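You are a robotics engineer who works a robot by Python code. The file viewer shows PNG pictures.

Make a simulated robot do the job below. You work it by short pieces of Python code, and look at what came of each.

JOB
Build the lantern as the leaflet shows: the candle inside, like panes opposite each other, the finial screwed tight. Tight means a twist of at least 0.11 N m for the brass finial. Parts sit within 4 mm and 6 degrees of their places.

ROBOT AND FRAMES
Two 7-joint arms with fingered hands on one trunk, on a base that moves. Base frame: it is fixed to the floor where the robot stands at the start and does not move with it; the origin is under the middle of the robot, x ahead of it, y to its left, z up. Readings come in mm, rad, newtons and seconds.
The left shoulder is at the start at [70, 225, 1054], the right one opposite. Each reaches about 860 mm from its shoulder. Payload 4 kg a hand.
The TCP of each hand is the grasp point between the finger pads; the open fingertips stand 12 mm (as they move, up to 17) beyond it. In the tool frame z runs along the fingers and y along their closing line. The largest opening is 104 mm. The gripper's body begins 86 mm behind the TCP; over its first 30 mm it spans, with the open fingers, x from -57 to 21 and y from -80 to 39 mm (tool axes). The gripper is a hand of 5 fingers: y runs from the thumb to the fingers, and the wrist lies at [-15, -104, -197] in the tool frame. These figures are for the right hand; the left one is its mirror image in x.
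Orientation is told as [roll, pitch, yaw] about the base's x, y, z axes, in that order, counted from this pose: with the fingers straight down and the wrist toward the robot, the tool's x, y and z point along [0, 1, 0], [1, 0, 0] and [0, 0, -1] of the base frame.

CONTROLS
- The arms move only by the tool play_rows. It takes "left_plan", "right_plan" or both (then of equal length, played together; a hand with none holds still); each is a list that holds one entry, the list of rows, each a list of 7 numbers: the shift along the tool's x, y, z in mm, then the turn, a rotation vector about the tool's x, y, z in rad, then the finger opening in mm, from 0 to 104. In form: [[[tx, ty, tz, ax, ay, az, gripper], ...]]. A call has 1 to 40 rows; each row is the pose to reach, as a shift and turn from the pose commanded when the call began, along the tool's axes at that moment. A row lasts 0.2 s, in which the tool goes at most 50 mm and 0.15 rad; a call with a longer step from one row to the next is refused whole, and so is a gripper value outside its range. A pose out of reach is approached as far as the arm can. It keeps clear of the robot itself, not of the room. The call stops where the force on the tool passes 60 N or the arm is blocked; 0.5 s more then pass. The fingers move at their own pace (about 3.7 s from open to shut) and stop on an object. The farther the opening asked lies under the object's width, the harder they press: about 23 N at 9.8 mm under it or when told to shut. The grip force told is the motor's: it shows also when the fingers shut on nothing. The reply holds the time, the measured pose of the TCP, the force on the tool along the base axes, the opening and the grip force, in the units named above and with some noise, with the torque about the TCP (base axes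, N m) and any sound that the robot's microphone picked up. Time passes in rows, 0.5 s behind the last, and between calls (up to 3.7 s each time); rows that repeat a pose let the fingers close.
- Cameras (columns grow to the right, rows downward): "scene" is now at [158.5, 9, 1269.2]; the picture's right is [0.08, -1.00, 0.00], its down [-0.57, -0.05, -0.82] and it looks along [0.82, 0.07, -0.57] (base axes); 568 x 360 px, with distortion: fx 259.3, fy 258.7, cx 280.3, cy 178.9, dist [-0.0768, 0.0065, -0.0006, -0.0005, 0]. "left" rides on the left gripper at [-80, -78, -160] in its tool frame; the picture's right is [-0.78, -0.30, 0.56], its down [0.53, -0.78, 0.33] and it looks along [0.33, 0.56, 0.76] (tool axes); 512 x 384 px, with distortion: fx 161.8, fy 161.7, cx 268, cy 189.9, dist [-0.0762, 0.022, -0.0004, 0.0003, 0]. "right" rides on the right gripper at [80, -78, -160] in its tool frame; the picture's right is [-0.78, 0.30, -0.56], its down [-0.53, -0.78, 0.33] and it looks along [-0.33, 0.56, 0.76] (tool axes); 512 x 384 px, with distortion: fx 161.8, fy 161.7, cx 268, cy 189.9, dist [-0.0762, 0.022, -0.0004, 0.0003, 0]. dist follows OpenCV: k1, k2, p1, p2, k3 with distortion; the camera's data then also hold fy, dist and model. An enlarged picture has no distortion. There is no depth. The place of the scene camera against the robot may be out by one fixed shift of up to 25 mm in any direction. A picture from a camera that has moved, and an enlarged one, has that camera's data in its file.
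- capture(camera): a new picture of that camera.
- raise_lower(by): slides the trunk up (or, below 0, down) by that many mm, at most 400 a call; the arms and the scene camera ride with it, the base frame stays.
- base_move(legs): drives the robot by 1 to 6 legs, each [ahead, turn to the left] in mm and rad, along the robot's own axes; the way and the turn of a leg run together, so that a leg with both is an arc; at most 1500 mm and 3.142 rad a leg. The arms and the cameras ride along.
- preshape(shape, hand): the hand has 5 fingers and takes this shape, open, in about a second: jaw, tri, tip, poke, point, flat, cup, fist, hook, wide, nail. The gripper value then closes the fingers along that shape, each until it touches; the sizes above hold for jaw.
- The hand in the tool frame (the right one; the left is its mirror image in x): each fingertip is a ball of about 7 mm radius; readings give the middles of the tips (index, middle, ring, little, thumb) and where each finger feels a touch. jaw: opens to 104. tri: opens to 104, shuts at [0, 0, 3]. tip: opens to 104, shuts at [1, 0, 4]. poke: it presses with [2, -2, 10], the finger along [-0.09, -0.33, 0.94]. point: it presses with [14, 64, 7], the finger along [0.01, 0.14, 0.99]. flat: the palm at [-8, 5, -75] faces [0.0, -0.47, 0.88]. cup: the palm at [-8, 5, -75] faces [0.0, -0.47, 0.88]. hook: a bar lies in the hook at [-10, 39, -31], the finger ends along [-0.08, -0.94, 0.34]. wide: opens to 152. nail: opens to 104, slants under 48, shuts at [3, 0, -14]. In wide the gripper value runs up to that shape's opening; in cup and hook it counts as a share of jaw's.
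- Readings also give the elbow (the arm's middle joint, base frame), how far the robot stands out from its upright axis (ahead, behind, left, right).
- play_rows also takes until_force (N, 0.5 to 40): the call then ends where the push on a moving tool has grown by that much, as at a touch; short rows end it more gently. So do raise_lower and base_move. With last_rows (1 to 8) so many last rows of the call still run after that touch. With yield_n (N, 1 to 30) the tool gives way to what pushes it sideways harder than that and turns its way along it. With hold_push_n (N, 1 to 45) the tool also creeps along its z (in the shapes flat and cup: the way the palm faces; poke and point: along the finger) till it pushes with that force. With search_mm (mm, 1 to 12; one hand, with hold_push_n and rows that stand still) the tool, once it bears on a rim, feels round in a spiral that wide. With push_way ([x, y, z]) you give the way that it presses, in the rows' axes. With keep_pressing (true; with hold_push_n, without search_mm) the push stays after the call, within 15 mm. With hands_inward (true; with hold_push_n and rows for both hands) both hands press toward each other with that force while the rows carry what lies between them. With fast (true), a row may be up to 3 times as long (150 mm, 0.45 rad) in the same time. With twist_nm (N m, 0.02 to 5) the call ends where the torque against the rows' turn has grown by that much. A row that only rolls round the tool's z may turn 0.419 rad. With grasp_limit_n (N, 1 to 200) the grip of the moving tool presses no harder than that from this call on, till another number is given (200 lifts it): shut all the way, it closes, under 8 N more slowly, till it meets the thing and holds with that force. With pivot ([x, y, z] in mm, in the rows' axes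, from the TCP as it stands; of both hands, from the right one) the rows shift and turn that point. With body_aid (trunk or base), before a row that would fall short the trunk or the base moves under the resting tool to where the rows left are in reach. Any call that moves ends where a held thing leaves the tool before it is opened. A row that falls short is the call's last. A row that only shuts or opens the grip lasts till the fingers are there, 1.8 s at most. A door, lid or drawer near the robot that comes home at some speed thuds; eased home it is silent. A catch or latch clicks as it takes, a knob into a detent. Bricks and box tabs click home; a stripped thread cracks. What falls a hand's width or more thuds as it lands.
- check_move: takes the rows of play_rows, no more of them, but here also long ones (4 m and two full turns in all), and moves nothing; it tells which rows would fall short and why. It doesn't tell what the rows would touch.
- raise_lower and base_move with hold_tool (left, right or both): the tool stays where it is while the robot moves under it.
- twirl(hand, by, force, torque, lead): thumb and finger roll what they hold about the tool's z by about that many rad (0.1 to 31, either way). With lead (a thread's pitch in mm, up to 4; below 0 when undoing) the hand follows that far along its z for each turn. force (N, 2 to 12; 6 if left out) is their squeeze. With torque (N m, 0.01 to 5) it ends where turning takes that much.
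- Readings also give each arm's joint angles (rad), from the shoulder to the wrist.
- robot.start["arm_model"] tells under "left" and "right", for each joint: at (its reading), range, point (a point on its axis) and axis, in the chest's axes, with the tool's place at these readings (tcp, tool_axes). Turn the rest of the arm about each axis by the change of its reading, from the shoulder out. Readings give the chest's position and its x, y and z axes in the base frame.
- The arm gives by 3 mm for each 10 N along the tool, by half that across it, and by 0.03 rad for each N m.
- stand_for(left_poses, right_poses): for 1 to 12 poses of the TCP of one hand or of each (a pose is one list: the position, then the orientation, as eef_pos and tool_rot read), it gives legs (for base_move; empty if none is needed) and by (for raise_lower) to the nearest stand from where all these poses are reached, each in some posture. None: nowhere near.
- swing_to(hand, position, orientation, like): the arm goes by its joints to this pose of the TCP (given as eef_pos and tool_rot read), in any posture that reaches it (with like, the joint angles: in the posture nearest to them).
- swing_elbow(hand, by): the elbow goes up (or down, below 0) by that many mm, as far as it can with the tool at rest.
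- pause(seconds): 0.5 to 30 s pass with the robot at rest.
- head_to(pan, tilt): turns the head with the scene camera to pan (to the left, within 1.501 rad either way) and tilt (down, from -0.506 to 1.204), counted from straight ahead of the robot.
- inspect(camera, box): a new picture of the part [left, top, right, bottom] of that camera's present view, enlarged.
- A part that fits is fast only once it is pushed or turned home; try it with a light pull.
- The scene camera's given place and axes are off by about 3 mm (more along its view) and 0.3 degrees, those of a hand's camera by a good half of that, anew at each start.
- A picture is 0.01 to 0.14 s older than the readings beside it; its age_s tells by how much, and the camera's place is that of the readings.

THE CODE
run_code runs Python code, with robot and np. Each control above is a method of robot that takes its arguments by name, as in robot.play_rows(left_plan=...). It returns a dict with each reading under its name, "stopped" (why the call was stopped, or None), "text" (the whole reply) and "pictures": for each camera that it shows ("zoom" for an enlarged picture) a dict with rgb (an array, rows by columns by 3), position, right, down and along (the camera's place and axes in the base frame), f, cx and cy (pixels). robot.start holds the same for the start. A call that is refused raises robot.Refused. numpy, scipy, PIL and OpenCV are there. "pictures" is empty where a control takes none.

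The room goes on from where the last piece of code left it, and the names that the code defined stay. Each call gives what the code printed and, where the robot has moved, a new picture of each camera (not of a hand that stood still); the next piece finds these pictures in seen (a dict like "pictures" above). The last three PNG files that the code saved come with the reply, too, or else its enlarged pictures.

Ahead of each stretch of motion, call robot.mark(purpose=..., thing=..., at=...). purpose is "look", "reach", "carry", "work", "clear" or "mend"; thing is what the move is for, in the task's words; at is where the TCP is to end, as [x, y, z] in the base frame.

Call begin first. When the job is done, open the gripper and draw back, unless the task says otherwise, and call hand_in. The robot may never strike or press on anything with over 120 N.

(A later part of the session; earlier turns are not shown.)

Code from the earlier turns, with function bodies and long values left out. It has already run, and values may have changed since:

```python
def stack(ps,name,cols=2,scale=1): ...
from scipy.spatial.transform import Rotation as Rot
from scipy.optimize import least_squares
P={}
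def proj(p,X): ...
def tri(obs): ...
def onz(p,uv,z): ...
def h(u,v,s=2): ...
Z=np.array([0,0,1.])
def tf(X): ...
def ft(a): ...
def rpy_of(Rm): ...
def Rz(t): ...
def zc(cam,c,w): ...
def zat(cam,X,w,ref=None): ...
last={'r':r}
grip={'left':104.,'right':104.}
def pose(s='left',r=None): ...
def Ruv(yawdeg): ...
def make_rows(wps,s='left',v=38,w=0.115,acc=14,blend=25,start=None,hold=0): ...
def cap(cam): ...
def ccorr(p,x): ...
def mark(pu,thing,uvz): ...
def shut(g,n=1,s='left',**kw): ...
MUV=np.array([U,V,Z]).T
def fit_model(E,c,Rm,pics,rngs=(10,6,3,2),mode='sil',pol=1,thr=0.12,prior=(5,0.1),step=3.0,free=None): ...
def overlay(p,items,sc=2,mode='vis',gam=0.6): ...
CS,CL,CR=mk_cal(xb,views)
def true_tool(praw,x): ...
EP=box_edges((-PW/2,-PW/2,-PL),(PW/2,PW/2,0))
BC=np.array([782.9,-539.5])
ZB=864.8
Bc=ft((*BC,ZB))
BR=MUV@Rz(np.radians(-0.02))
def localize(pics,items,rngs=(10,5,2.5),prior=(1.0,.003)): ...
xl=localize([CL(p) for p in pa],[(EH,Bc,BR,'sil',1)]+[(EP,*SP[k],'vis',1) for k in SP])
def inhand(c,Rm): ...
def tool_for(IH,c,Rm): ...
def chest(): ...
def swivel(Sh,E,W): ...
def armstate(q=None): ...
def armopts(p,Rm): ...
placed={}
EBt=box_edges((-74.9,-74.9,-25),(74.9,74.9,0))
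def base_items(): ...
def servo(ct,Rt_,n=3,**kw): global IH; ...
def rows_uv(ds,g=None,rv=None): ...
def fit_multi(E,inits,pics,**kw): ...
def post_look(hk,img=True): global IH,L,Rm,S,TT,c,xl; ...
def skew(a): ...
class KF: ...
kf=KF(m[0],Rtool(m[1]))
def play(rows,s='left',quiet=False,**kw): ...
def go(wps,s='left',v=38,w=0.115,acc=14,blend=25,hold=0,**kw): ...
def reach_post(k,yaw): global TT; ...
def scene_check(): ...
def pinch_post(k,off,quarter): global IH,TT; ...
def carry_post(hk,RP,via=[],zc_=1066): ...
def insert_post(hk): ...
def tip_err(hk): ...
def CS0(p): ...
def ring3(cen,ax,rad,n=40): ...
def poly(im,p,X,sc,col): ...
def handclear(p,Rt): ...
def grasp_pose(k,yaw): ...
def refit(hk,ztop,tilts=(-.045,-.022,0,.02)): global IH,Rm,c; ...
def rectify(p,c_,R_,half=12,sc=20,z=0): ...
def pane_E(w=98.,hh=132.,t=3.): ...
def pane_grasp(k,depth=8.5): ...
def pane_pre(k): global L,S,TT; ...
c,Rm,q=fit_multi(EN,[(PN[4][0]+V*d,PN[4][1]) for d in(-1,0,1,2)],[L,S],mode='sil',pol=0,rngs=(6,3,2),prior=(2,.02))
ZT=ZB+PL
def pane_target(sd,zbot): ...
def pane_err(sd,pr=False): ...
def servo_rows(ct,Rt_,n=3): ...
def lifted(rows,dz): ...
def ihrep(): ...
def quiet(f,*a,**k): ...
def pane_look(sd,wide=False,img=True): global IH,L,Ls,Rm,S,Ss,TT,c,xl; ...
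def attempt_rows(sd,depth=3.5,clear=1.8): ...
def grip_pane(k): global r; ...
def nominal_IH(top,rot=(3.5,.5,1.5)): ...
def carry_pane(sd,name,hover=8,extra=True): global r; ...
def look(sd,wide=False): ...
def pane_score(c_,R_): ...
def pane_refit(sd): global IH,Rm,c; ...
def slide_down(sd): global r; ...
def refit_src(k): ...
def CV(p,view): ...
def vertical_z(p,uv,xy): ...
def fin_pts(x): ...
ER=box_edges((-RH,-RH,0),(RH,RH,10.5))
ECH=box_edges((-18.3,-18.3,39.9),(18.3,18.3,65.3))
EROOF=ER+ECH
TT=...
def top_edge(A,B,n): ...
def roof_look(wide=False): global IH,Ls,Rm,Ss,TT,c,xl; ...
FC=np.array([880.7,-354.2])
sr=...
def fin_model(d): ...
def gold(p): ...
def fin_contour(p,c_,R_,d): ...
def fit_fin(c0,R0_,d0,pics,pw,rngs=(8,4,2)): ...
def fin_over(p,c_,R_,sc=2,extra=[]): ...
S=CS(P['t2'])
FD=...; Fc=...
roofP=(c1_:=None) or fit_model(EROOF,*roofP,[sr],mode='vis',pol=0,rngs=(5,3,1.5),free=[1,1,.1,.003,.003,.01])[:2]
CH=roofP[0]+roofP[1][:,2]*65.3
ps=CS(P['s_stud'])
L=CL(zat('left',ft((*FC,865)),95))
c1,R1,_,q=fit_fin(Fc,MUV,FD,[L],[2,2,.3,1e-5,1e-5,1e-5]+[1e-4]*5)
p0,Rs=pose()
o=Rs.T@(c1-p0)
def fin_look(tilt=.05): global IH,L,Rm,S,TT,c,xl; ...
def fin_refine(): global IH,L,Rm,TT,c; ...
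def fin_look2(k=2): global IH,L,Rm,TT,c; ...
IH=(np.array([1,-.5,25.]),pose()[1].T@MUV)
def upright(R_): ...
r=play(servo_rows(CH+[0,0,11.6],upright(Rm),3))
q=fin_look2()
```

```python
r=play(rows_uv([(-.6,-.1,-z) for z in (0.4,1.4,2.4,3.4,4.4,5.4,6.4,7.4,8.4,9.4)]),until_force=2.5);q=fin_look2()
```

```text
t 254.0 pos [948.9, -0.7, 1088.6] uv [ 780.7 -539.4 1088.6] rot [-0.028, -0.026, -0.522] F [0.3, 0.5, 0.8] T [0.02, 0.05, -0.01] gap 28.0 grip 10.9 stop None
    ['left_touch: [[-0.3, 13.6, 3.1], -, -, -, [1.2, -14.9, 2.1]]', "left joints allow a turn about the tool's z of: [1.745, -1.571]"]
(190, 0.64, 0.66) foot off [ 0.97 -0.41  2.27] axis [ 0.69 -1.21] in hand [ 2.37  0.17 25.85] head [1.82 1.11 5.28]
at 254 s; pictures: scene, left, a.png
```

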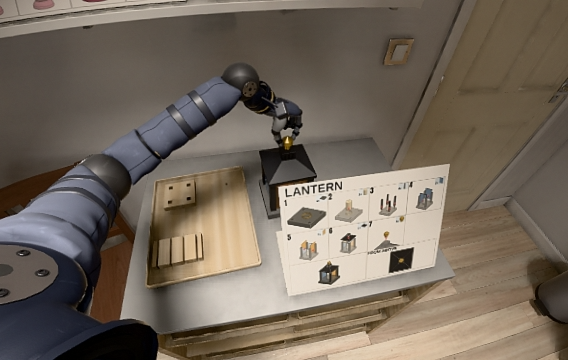

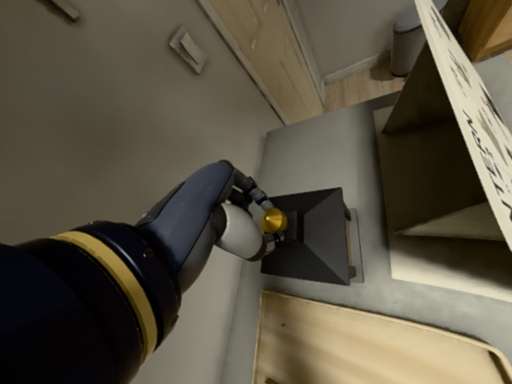

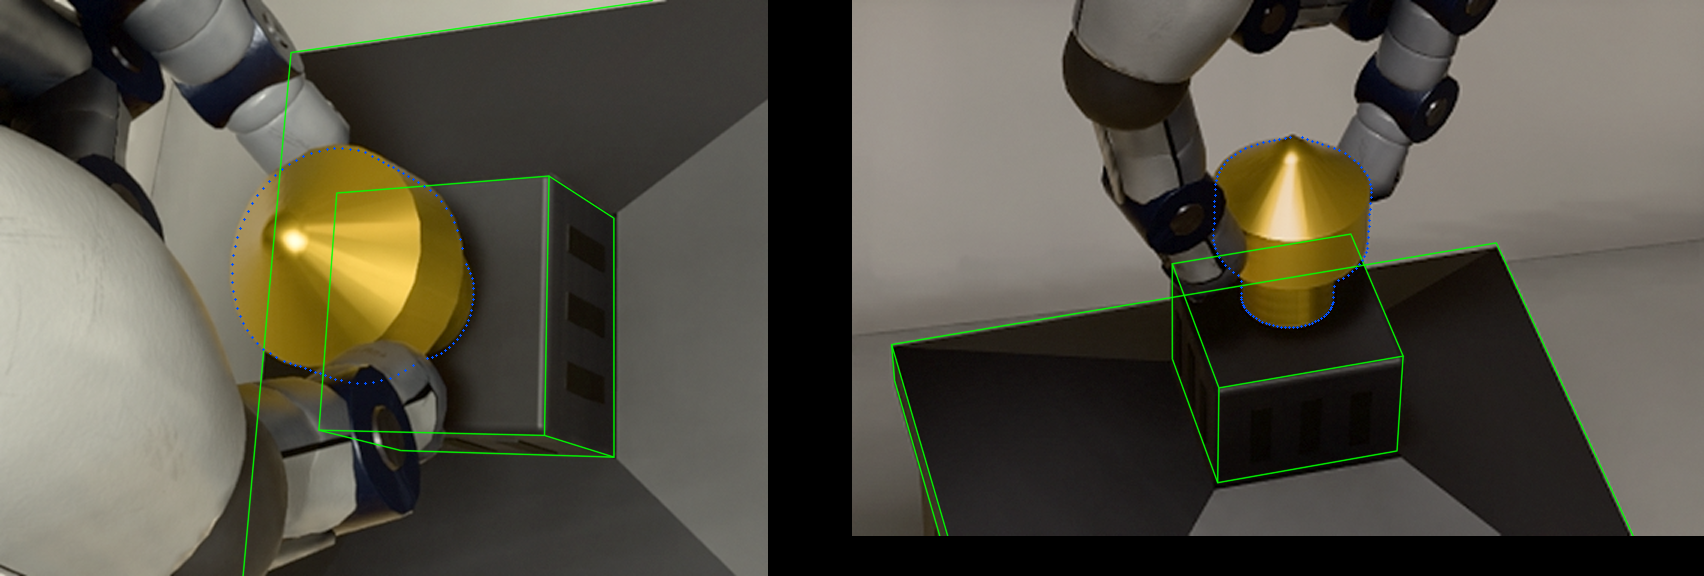

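```python
def scene_top(img=True):
    global roofP,CH
    refs=cap('scene');sr=CS(zat('scene',roofP[0]+[0,0,15],110,refs))
    c0=roofP[0].copy();c0[2]=992.9
    c1,R1,q=fit_multi(EROOF,[(c0,Rz(a)@roofP[1]) for a in(-.06,-.03,0,.03)],[sr],mode='vis',pol=0,rngs=(7,4,1.5),free=[2,2,.02,.002,.002,.03])
    roofP=(c1,R1);CH=c1+R1[:,2]*65.3
    print('roof',q,(tf(c1)-np.r_[BC,ZT]).round(2),np.degrees(Rot.from_matrix(MUV.T@R1).as_rotvec()).round(2))
    S_=CS(zat('scene',CH+[0,0,15],60,refs))
    c2,R2,_,q=fit_fin(CH+[0,0,2],MUV,FD,[S_],[.01,.5,3,.01,1e-4,1e-5]+[1e-4]*5,(10,5,2));print('finial',q,tf(c2-CH).round(2),np.degrees(tf(R2[:,2])[:2]).round(2))
    sb2=CS(zat('scene',ft((780,-480,ZB)),80,refs));c_,R_,q=fit_model(EBt,Bc,BR,[sb2],mode='vis',pol=0,rngs=(6,3,2),step=2,free=[3,3,.01,1e-4,1e-4,.02])
    print('base',tf(c_-Bc).round(2),np.degrees(Rot.from_matrix(R_@BR.T).as_rotvec()).round(2),q)
    stack([fin_over(S_,c2,R2,1.3,[(EROOF,*roofP)]),overlay(sb2,[(EBt,Bc,BR),(EP,*placed['hNL'])],1.3),overlay(zat('left',CH+[0,0,20],85),[],1.2),overlay(CL(zat('left',CH-[0,0,60],190)),[(EBt,Bc,BR)],1.2)],'a.png')
scene_top()
mark('work','finial',tf(pose()[0]))
r=shut(25,1,grasp_limit_n=200)
r=robot.twirl(hand='left',by=6.28,force=7,torque=0.15,lead=1.0);last['r']=r;print(r['text'])
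scene_top()
```

```text
roof (370, 0.24, 0.93) [-1.77 -0.04 -6.9 ] [-0.09 -0.18 -0.1 ]
finial (95, 0.18, 0.87) [ 0.   -0.04  4.26] [0.   0.35]
base [-0.29  0.01  0.  ] [-0. -0.  0.] (250, 0.02, 0.91)
t 254.7 pos [948.6, -0.5, 1088.6] uv [ 780.5 -539.1 1088.6] rot [-0.028, -0.026, -0.522] F [0.2, 0.7, 2.9] T [0.05, 0.04, 0.0] gap 27.9 grip 6.9 stop None
    ['left_mean force: [-0.14, 0.41, 1.87]', 'left_touch: [[0.3, 15.1, 3.9], -, -, -, [0.2, -14.8, 2.9]]', "left joints allow a turn about the tool's z of: [1.745, -1.571]"]
clock: 275.2
left_eef_pos: [950.1, -1.7, 1086.4]
left_tool_rot: [-0.028, -0.026, -0.522]
left_contact_force: [-0.3, 0.4, -0.1]
left_torque: [-0.01, 0.0, 0.06]
left_finger_gap: 36.9
left_grip_force: 0.0
left_shape: tip
left_fingertips: [[-2.5, 24.1, 4.2], [9.2, -3.1, -50.8], [25.4, -5.6, -58.8], [37.1, -7.1, -64.4], [2.3, -26.0, 2.9]]
left_joint angles: [0.78, 0.833, -0.616, 1.6, 1.037, -1.183, 0.075]
left_elbow: [603.2, 224.6, 1203.1]
right_eef_pos: [748.8, -534.1, 1371.8]
right_tool_rot: [0.0, -0.002, -0.145]
right_contact_force: [0.2, 0.7, 0.0]
right_torque: [-0.02, -0.01, 0.0]
right_finger_gap: 103.7
right_grip_force: 0.1
right_shape: jaw
right_fingertips: [[6.0, 57.6, 2.7], [-10.8, 58.1, 4.3], [-27.9, 58.8, 0.0], [-43.4, 57.0, -18.4], [-0.1, -58.3, 2.1]]
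right_joint angles: [1.429, 0.855, -0.613, 1.955, 1.199, -2.011, 0.775]
right_elbow: [521.0, -700.3, 1336.0]
trunk travel left (down, up): [-850.0, 90.0]
robot x, y, heading: [294.3, -195.9, -0.147]
stands out: [665.0, 270.0, 541.0, 548.0]
chest position: [296.8, -197.1, 1355.6]
chest axes: [[0.9893, -0.1456, -0.0002], [0.1456, 0.9893, 0.0], [0.0002, 0.0, 1.0]]
head pan, tilt: [0.499, 0.848]
fingers rolled: 6.248
strokes: 10
roof (375, 0.25, 0.94) [ 0.14  0.2  -6.9 ] [-0.18 -0.17 -0.67]
finial (108, 0.28, 0.87) [ 0.   -0.1   2.85] [ 0.   -0.03]
base [-0.3  -0.04  0.  ] [ 0.   -0.    0.01] (246, 0.01, 0.91)
at 275 s; pictures: scene, left, a.png
```

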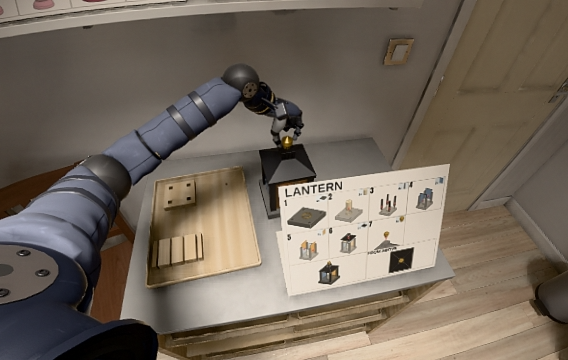

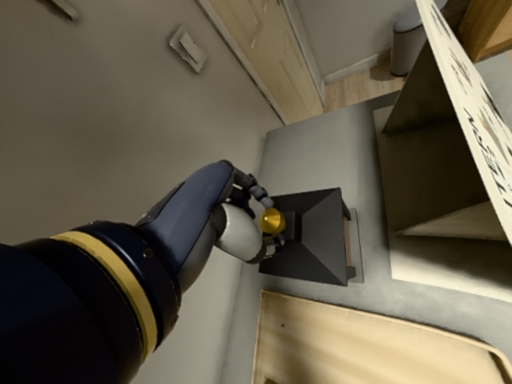

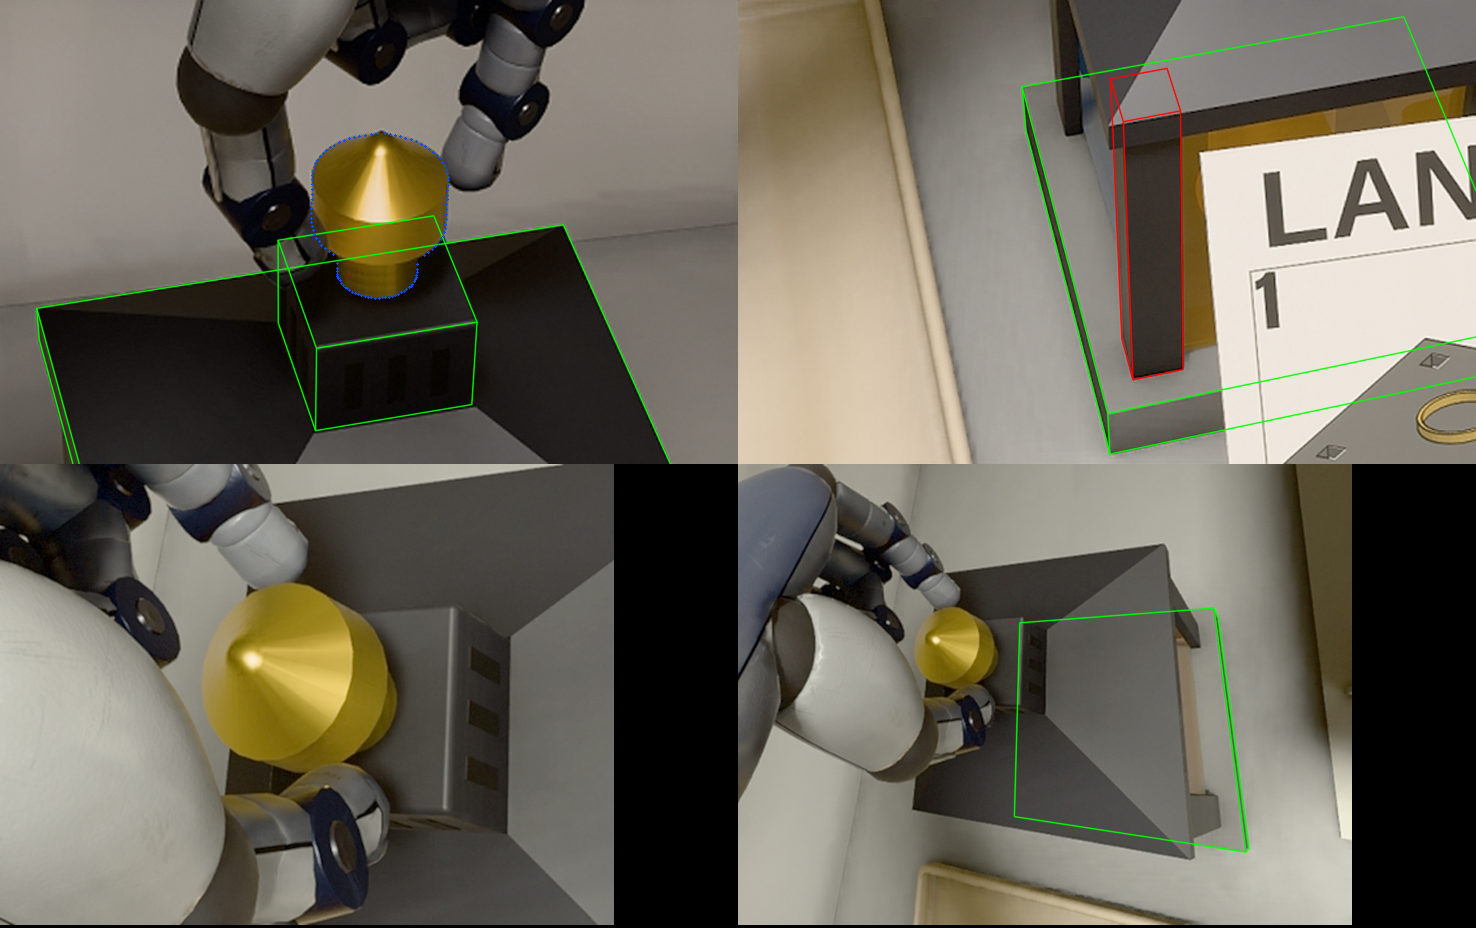

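```python
def tail(r): print([l for l in r['text'].split('\n') if not l.startswith(('right_','trunk','robot x','stands','chest','head pan','left_elbow'))],r['stopped'])
r=robot.twirl(hand='left',by=18,force=7,torque=0.15,lead=1.3);last['r']=r;tail(r)
scene_top()
```

```text
['clock: 369.2', 'left_eef_pos: [950.6, -2.8, 1082.9]', 'left_tool_rot: [-0.039, -0.029, -0.169]', 'left_contact_force: [0.1, -0.6, -0.1]', 'left_torque: [0.02, 0.01, -0.03]', 'left_finger_gap: 45.7', 'left_grip_force: 0.0', 'left_shape: tip', 'left_fingertips: [[0.3, 29.4, 4.1], [9.0, -3.9, -46.6], [25.2, -6.9, -56.1], [37.2, -8.0, -61.0], [0.2, -32.4, 3.4]]', 'left_joint angles: [0.738, 0.791, -0.607, 1.695, 0.738, -1.281, 0.522]', 'fingers rolled: 17.942', 'strokes: 27', 'stopped: it turns too hard, or the strokes slip, at about 0.00 N m'] it turns too hard, or the strokes slip, at about 0.00 N m
roof (176, 0.44, 0.85) [ 2.81  3.41 -6.9 ] [ 0.17 -1.19  0.02]
finial (6, 0.81, 0.67) [0.   0.05 4.27] [0.   0.01]
base [-0.16 -0.05  0.  ] [-0.   -0.    0.01] (291, 0.03, 0.88)
at 369 s; pictures: scene, left, a.png
```

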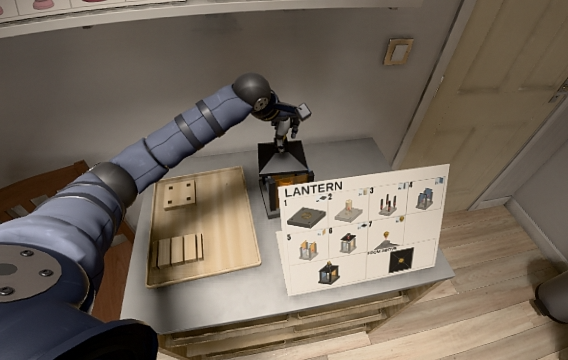

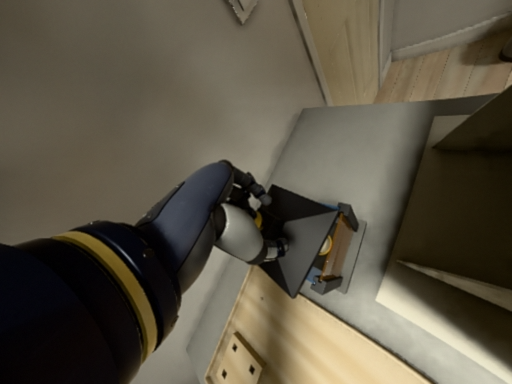

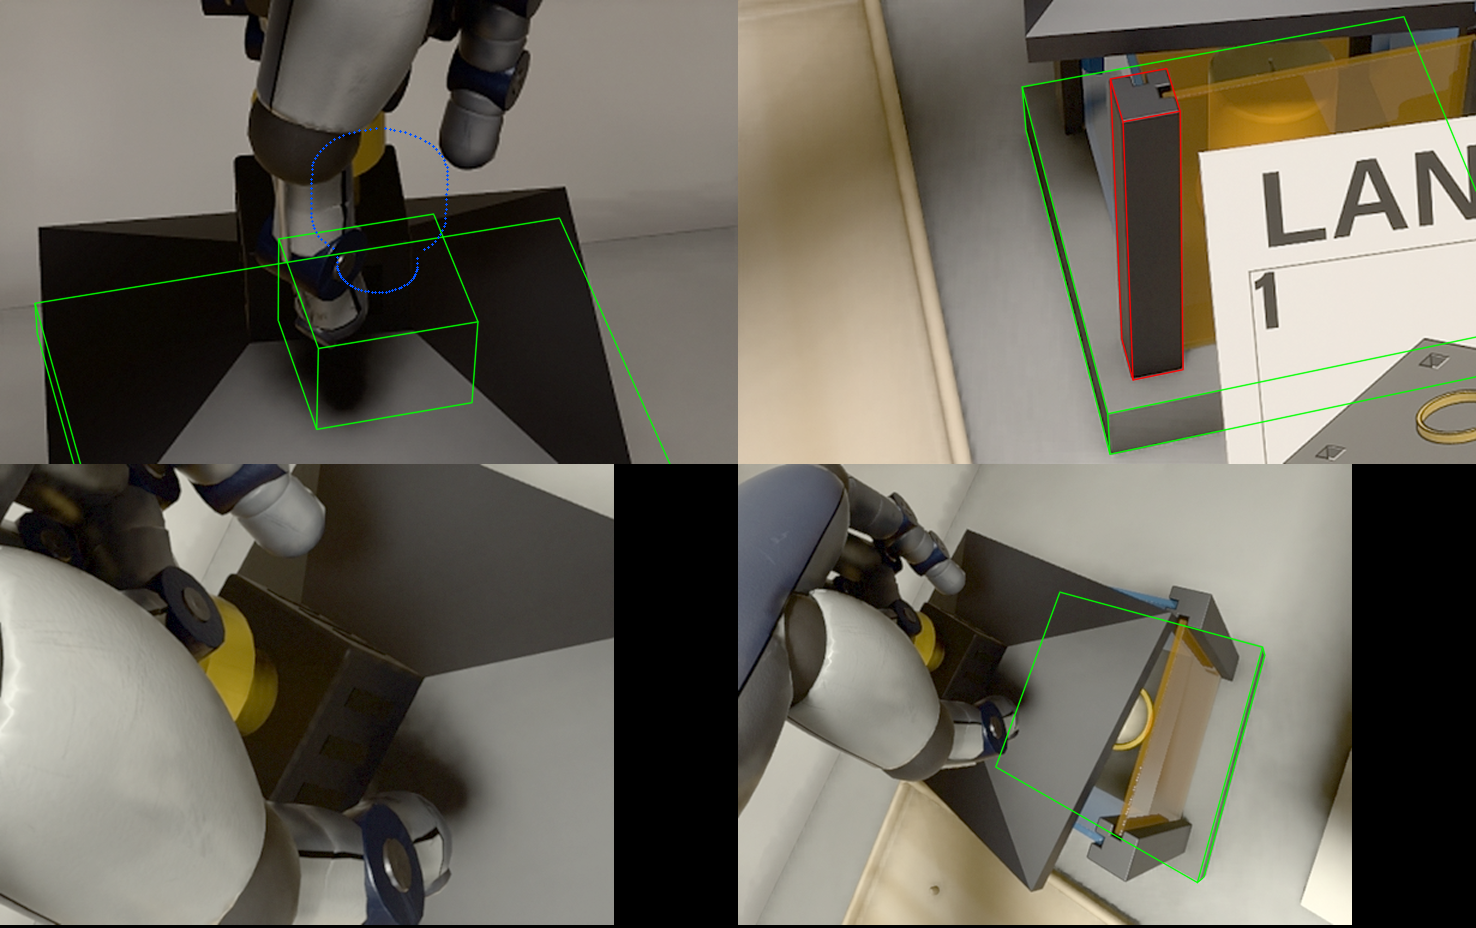

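```python
print(last['r'].get('left_touch'))
refs=cap('scene');ref=cap('left')
Sx=CS(zat('scene',ft((800,-535,1020)),115,refs));Lx=zat('left',ft((790,-540,1010)),190,ref)
Rx_=zc('right',(50,85),100)
stack([overlay(Sx,[],2)],'a.png',1);stack([overlay(Lx,[],2)],'b.png',1);stack([overlay(Rx_,[],2)],'c.png',1)
```

```text
None
at 369 s; pictures: a.png, b.png, c.png
```

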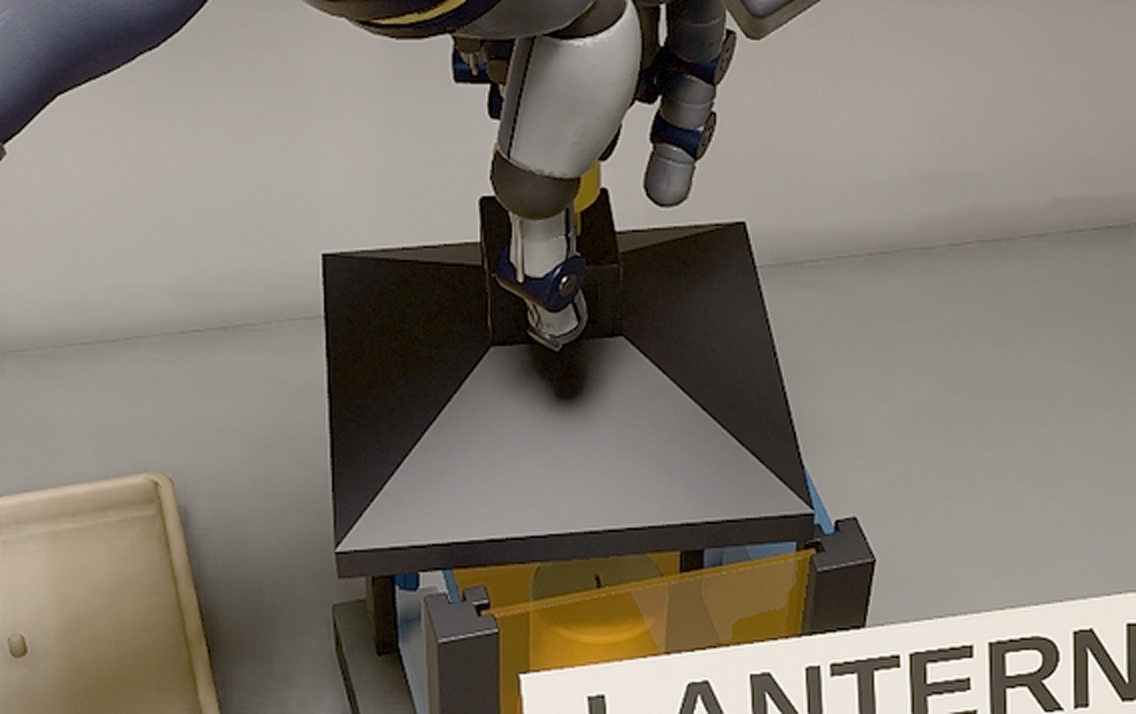

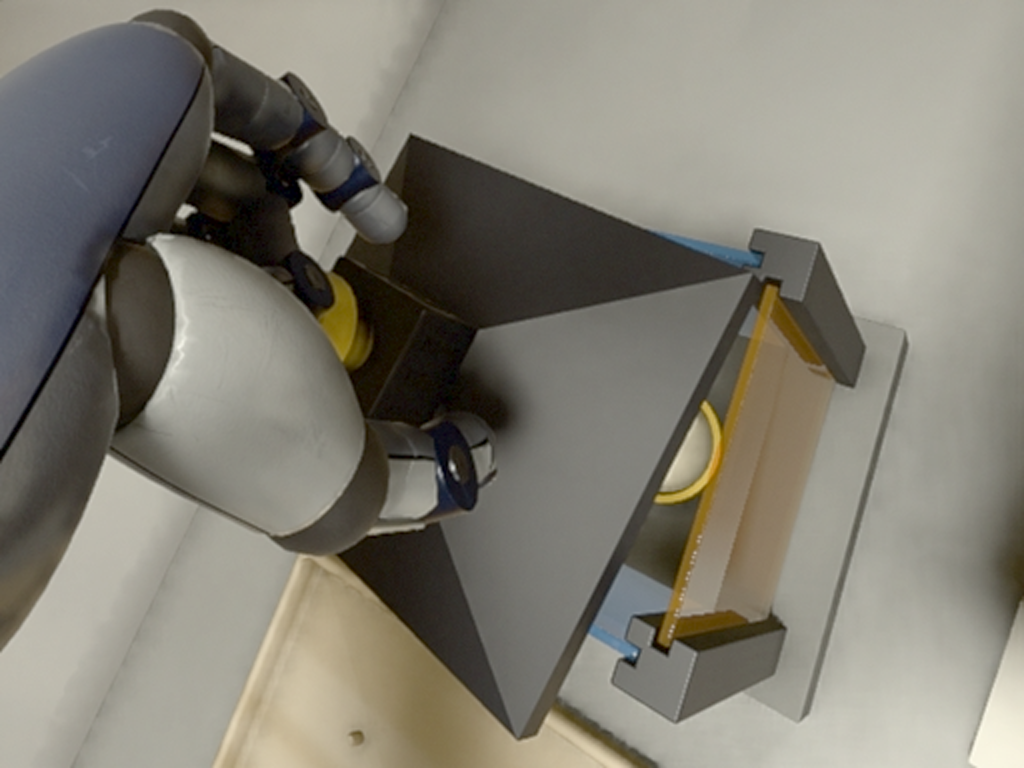

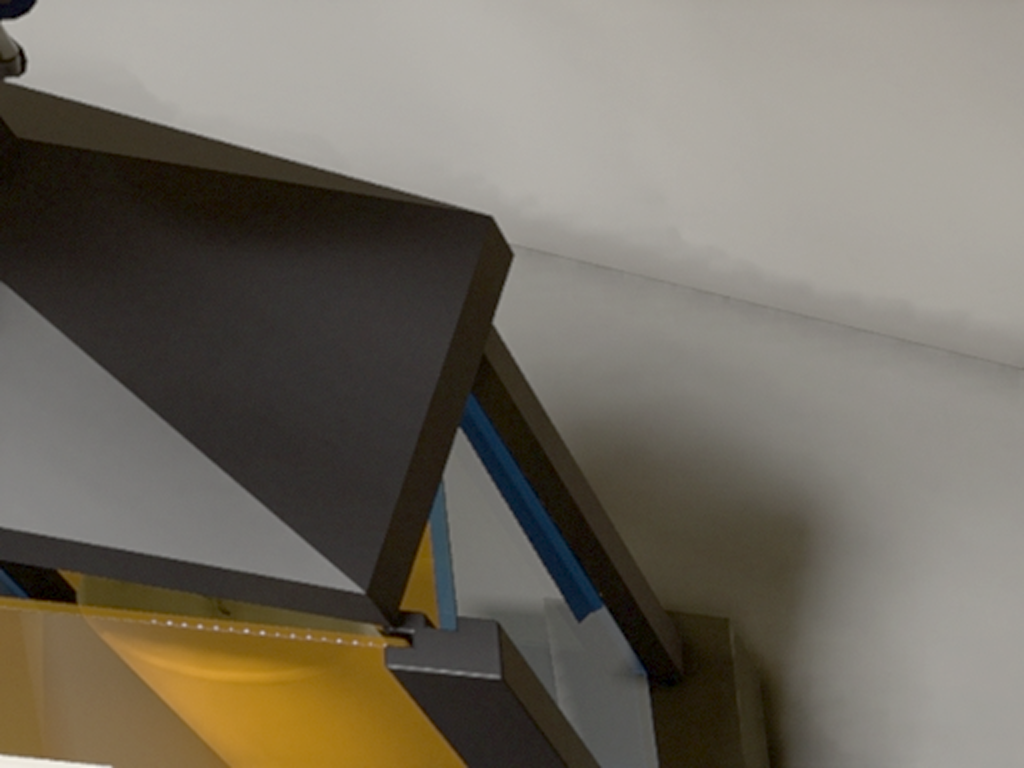

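```python
import inspect as _ins
Lc=CL(Lx);Rc=CR(Rx_)
print('FR',*[(tf(a[0]).round(1),a[1]) for a in [tri([(Sx,h(745,222)),(Lc,h(411,134)),(Rc,h(492,216))])]])
print('NR',*[(tf(a[0]).round(1),a[1]) for a in [tri([(Sx,h(814,513)),(Lc,h(753,274)),(Rc,h(367,596))])]])
print('NL',*[(tf(a[0]).round(1),a[1]) for a in [tri([(Sx,h(335,552)),(Lc,h(517,740))])]])
a_=136.1/2
loc={'FL':(a_,a_,10.5),'FR':(a_,-a_,10.5),'NR':(-a_,-a_,10.5),'NL':(-a_,a_,10.5),'NLb':(-a_,a_,0)}
obs=[(Sx,'FL',(323,254)),(Sx,'FR',(745,222)),(Sx,'NR',(814,513)),(Sx,'NL',(335,552)),(Sx,'NLb',(339,578)),(Lc,'FR',(411,134)),(Lc,'NR',(753,274)),(Lc,'NL',(517,740)),(Rc,'FR',(492,216)),(Rc,'NR',(367,596))]
def PRx(x): return ft(x[:3]),MUV@Rot.from_rotvec(x[3:]).as_matrix()
def res(x):
    c_,R_=PRx(x);return np.concatenate([proj(p,c_+R_@np.array(loc[k]))[0]-np.array(h(*uv)) for p,k,uv in obs])
s=least_squares(res,np.r_[BC+[25,15],ZT,0,0,-.1]);print((s.x[:3]-np.r_[BC,ZT]).round(2),np.degrees(s.x[3:]).round(2),s.fun.round(1))
cd,Rd=PRx(s.x)
c1,R1,q=fit_model(ER,cd,Rd,[Sx,Lc,Rc],mode='sil',pol=0,rngs=(7,4,2.5),prior=(3,.05));print(q,(tf(c1)-np.r_[BC,ZT]).round(2),np.degrees(Rot.from_matrix(MUV.T@R1).as_rotvec()).round(2))
stack([overlay(p,[(EROOF,c1,R1)]+[(EP,*placed[k]) for k in placed if k.startswith('h')],1.5,gam=.6,mode='vis') for p in(Sx,Lc,Rc)],'a.png')
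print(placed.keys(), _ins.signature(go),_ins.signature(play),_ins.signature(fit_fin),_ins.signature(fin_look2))
```

```text
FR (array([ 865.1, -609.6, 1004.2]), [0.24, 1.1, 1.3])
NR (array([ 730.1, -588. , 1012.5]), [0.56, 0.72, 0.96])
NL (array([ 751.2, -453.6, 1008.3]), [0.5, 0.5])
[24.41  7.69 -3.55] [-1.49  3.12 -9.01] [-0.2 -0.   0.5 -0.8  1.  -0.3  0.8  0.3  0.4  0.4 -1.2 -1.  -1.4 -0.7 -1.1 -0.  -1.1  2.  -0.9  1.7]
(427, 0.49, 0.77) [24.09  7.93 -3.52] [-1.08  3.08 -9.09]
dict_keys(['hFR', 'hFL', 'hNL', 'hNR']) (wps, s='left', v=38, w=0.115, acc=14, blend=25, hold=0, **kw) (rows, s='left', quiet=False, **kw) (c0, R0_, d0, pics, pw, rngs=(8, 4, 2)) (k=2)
at 369 s; pictures: a.png
```

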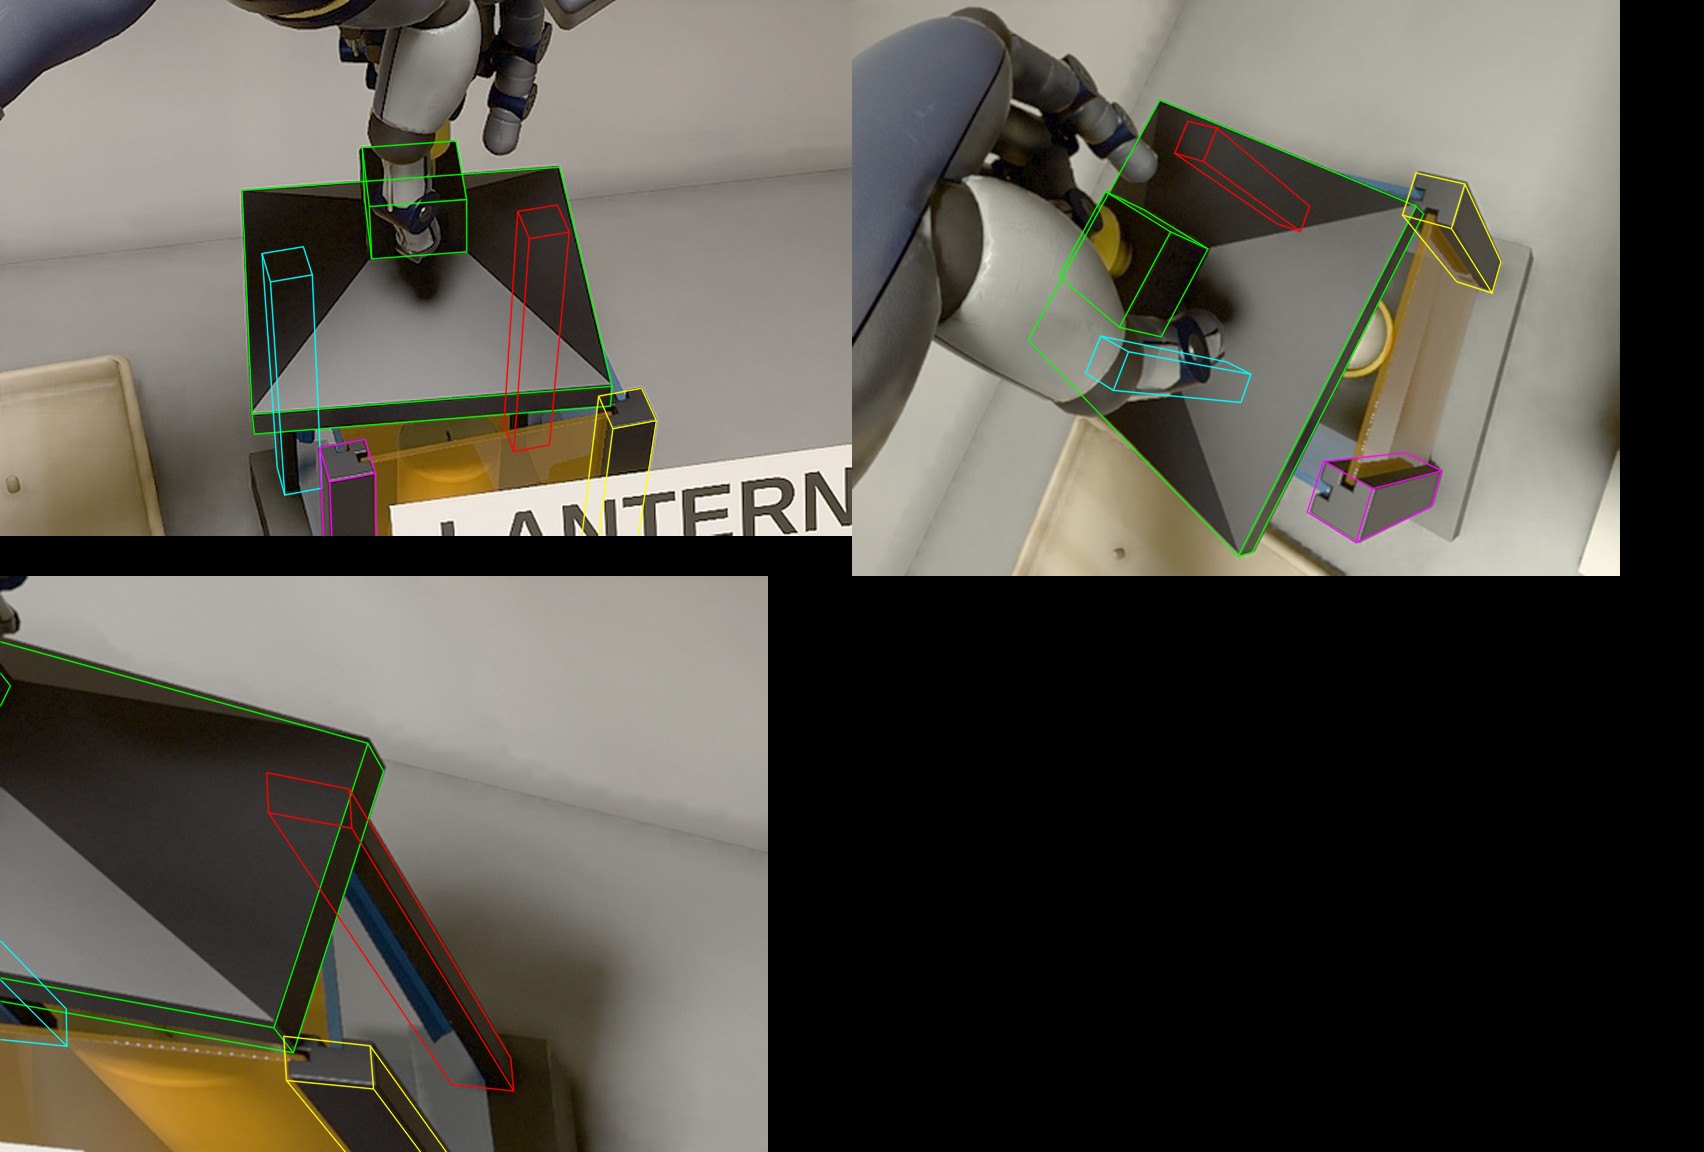

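```python
roofP=(c1,R1);CH=c1+R1[:,2]*65.3
grip['left']=46.;kf=KF(*pose())
p0,Rs=pose();print(tf(p0),rpy_of(Rs))
print('finial head in tool',Rs.T@(CH+R1[:,2]*20.6-p0))
Rg=(R1@MUV.T)@Ruv(0)
pg=CH+R1[:,2]*24
print(tf(pg),handclear(pg,Rg),handclear(pg+R1[:,2]*48,Rg))
pf=ft(np.r_[BC,1058+24])
for y in (30,20,10,0,-20,-45,-60,-75): print(y,handclear(pf,Ruv(y)))
print(last['r']['text'])
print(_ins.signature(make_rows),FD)
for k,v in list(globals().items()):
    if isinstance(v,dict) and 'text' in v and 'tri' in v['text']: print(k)
```

```text
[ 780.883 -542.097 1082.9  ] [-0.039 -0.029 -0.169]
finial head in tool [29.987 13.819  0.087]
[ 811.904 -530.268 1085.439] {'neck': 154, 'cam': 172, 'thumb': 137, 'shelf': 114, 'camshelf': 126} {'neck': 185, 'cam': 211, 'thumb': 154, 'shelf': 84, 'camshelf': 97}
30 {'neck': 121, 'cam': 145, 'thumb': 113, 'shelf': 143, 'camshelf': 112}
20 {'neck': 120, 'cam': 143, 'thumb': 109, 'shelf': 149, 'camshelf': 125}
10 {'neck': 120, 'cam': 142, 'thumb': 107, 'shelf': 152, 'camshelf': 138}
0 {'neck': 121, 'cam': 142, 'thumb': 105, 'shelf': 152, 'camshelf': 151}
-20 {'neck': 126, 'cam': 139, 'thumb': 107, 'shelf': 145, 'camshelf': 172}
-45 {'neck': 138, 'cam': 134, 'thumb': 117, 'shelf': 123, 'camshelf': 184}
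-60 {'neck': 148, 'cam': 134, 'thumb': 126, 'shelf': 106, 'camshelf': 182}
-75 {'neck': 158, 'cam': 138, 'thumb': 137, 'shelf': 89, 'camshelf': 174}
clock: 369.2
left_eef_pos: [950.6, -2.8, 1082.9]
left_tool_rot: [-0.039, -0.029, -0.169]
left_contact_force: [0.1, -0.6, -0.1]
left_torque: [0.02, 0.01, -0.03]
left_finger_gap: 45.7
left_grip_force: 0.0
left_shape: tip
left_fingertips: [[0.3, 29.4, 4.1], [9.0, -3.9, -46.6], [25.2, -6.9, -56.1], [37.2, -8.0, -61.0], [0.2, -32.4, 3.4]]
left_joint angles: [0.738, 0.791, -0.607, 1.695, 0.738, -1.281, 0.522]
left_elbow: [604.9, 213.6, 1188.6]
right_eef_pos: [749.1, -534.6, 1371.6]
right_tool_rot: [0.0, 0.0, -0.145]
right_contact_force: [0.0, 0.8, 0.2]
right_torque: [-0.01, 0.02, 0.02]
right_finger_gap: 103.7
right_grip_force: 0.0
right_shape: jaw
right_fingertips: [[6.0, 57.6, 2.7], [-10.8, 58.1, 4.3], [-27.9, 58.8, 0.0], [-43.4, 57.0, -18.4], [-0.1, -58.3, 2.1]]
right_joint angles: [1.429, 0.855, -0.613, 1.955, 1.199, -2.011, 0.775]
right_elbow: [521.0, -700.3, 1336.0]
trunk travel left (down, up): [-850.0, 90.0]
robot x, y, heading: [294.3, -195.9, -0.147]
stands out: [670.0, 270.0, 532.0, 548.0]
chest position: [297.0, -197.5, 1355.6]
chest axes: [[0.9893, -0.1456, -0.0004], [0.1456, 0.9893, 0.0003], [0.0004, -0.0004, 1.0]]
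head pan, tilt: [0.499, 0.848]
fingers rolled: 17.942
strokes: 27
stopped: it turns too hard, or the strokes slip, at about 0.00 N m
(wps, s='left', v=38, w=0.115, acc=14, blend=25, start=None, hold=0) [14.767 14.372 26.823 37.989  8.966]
at 369 s; pictures: none, as the robot has not moved
```

```python
Rg=(R1@MUV.T)@Ruv(6)
pg=CH+R1[:,2]*24
ph=pg+R1[:,2]*42
wps=[(p0+Z*26,Rs,60.),(ph,Rg,100.)]
rows=make_rows(wps,blend=13)
print(len(rows),robot.check_move(left_plan=[rows])['text'][:300])
mark('mend','roof with the finial, pushed off its seat',tf(ph))
r=go(wps,blend=13)
r=robot.preshape(shape='tri',hand='left');last['r']=r;grip['left']=104.
print(r['text'][:520])
Sa=CS(zat('scene',c1+[0,0,30],110));La=CL(zat('left',c1+[0,0,25],170))
c2,R2,q=fit_model(ER,c1,R1,[Sa],mode='sil',pol=0,rngs=(7,4,2.5),prior=(.5,.01));print(q,(tf(c2)-np.r_[BC,ZT]).round(2),np.degrees(Rot.from_matrix(MUV.T@R2).as_rotvec()).round(2))
Sf=CS(zat('scene',CH+[0,0,15],60));Lf=CL(zat('left',CH+[0,0,20],85))
cf,Rf,_,q=fit_fin(CH.copy(),R1,FD,[Sf],[.01,.5,3,.01,1e-4,1e-5]+[1e-4]*5,(10,5,2));print('finial',q,tf(cf-CH).round(2))
stack([overlay(Sa,[(EROOF,c1,R1)],1.3),overlay(La,[(EROOF,c1,R1)],1.3),fin_over(Sf,CH,R1,1.3,[(EROOF,c1,R1)]),fin_over(Lf,CH,R1,1.3,[(EROOF,c1,R1)])],'a.png')
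```

```text
11 every row is in reach
left fingertips at the last pose, as now bent (base frame): [[996.0, 42.0, 1121.0], [965.0, 34.0, 1174.0], [954.0, 47.0, 1183.0], [948.0, 57.0, 1189.0], [944.0, 10.0, 1126.0]]
t 371.7 pos [970.5, 26.9, 1126.0] uv [ 814.1 -528.9 1126. ] rot [-0.015, 0.056, 0.547] F [-0.8, 0.5, 1.0] T [0.0, 0.04, 0.0] gap 94.6 grip 0.1 stop None
    ["left joints allow a turn about the tool's z of: [2.443, -1.571]"]
clock: 372.6
left_eef_pos: [970.6, 26.9, 1126.1]
left_tool_rot: [-0.015, 0.056, 0.547]
left_contact_force: [0.4, 0.6, 0.2]
left_torque: [0.0, -0.05, 0.05]
left_finger_gap: 100.7
left_grip_force: 0.1
left_shape: tri
left_fingertips: [[-9.2, 59.4, 3.0], [8.9, 52.1, 5.3], [25.2, -6.9, -56.1], [37.2, -8.0, -61.0], [0.5, -59.1, 2.4]]
left_joint angles: [0.932, 0.623, -0.628, 1.557, 0.433, -1.763, 1.063]
left_elbow: [653.9, 161.1, 1204.7]
right_eef_pos: [748.8, -534.2, 1371.8]
right_tool_rot: [0.0, -0.002, -0.145]
right_
(182, 0.01, 0.95) [24.15  8.17 -3.28] [-1.34  3.04 -9.09]
finial (87, 0.28, 0.98) [0.   0.72 0.63]
at 373 s; pictures: scene, left, a.png
```

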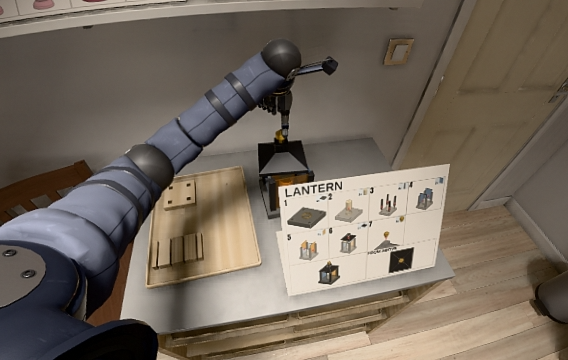

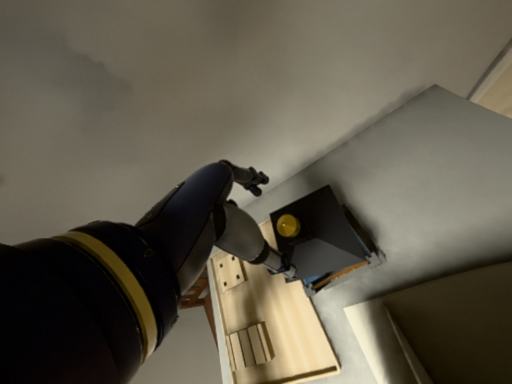

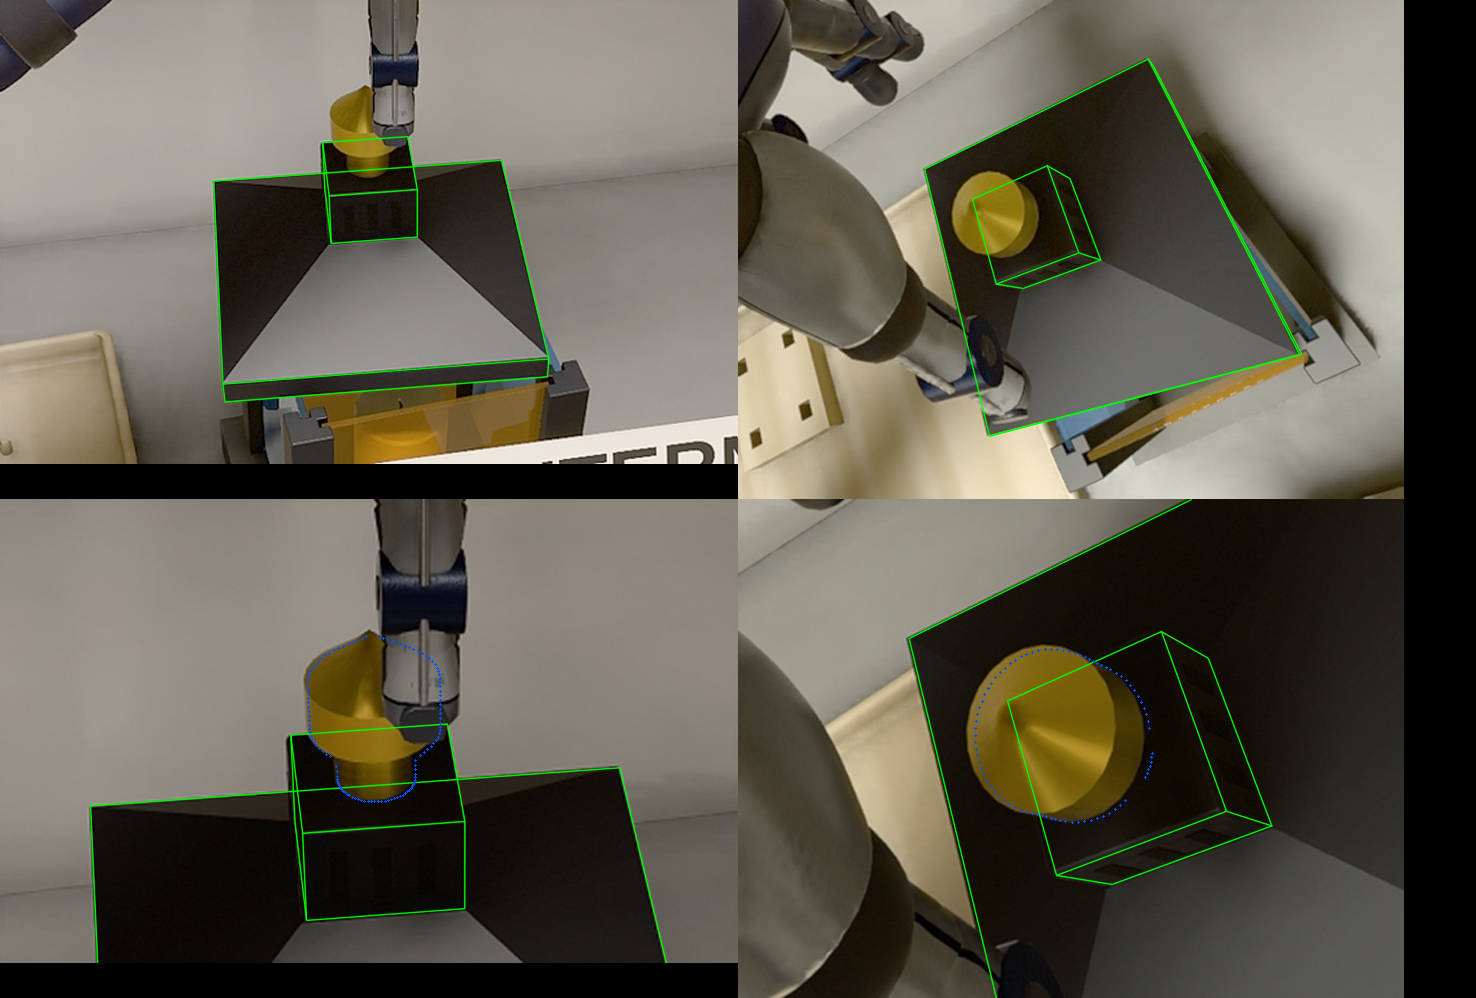

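```python
cf,Rf,_,q=fit_fin(CH.copy(),R2,FD,[Sf,Lf],[2,2,.5,1e-4,1e-4,1e-5]+[1e-4]*5,(10,5,2));print('finial',q,tf(cf-CH).round(2))
roofP=(c2,R2);CH=c2+R2[:,2]*65.3;print(tf(cf-CH).round(2))
Rg=(R2@MUV.T)@Ruv(6);pg=cf+R2[:,2]*24
mark('mend','roof with the finial: grip it by the finial',tf(pg))
r=go([(pg,Rg,44.)],v=8,acc=4,hold=2)
print(r['left_fingertips'],r.get('left_touch'))
def finlook(F0,R_,img='a.png'):
    global Sf,Lf
    Sf=CS(zat('scene',F0+[0,0,15],60));Lf=CL(zat('left',F0+[0,0,20],100));p0,Rs=pose()
    cs,_,_,q1=fit_fin(F0.copy(),R_,FD,[Sf],[.01,2,2,1e-4,1e-4,1e-5]+[1e-4]*5,(10,5,2))
    cl,_,_,q2=fit_fin(cs.copy(),R_,FD,[Lf],[3,3,.01,1e-4,1e-4,1e-5]+[1e-4]*5,(12,5,2))
    print('scene',tf(cs-F0).round(2),q1,'left',tf(cl-F0).round(2),q2,'head in tool',(Rs.T@(cl+R_[:,2]*20.6-p0)).round(2))
    stack([fin_over(Sf,cs,R_,1.3,[]),fin_over(Lf,cl,R_,1.3,[])],img);return cs,cl
cs,cl=finlook(cf,R2)
```

```text
finial (163, 0.59, 0.71) [0.45 0.6  0.34]
[0.42 0.07 0.11]
t 375.1 pos [968.0, 25.0, 1085.4] uv [ 811.  -529.1 1085.4] rot [-0.015, 0.056, 0.547] F [0.3, 0.6, -0.2] T [0.02, 0.0, 0.0] gap 43.0 grip 0.0 stop None
    ['left_mean force: [0.12, 0.04, 0.22]', "left joints allow a turn about the tool's z of: [2.443, -1.571]"]
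[[-9.4, 28.9, 4.3], [9.2, 28.8, 4.3], [25.2, -6.9, -56.1], [37.2, -8.0, -61.0], [0.5, -30.1, 2.8]] None
scene [-0.   -0.07 -0.12] (53, 0.22, 0.96) left [-0.41  0.68 -0.12] (76, 0.46, 0.66) head in tool [0.23 0.92 3.09]
at 375 s; pictures: scene, left, a.png
```

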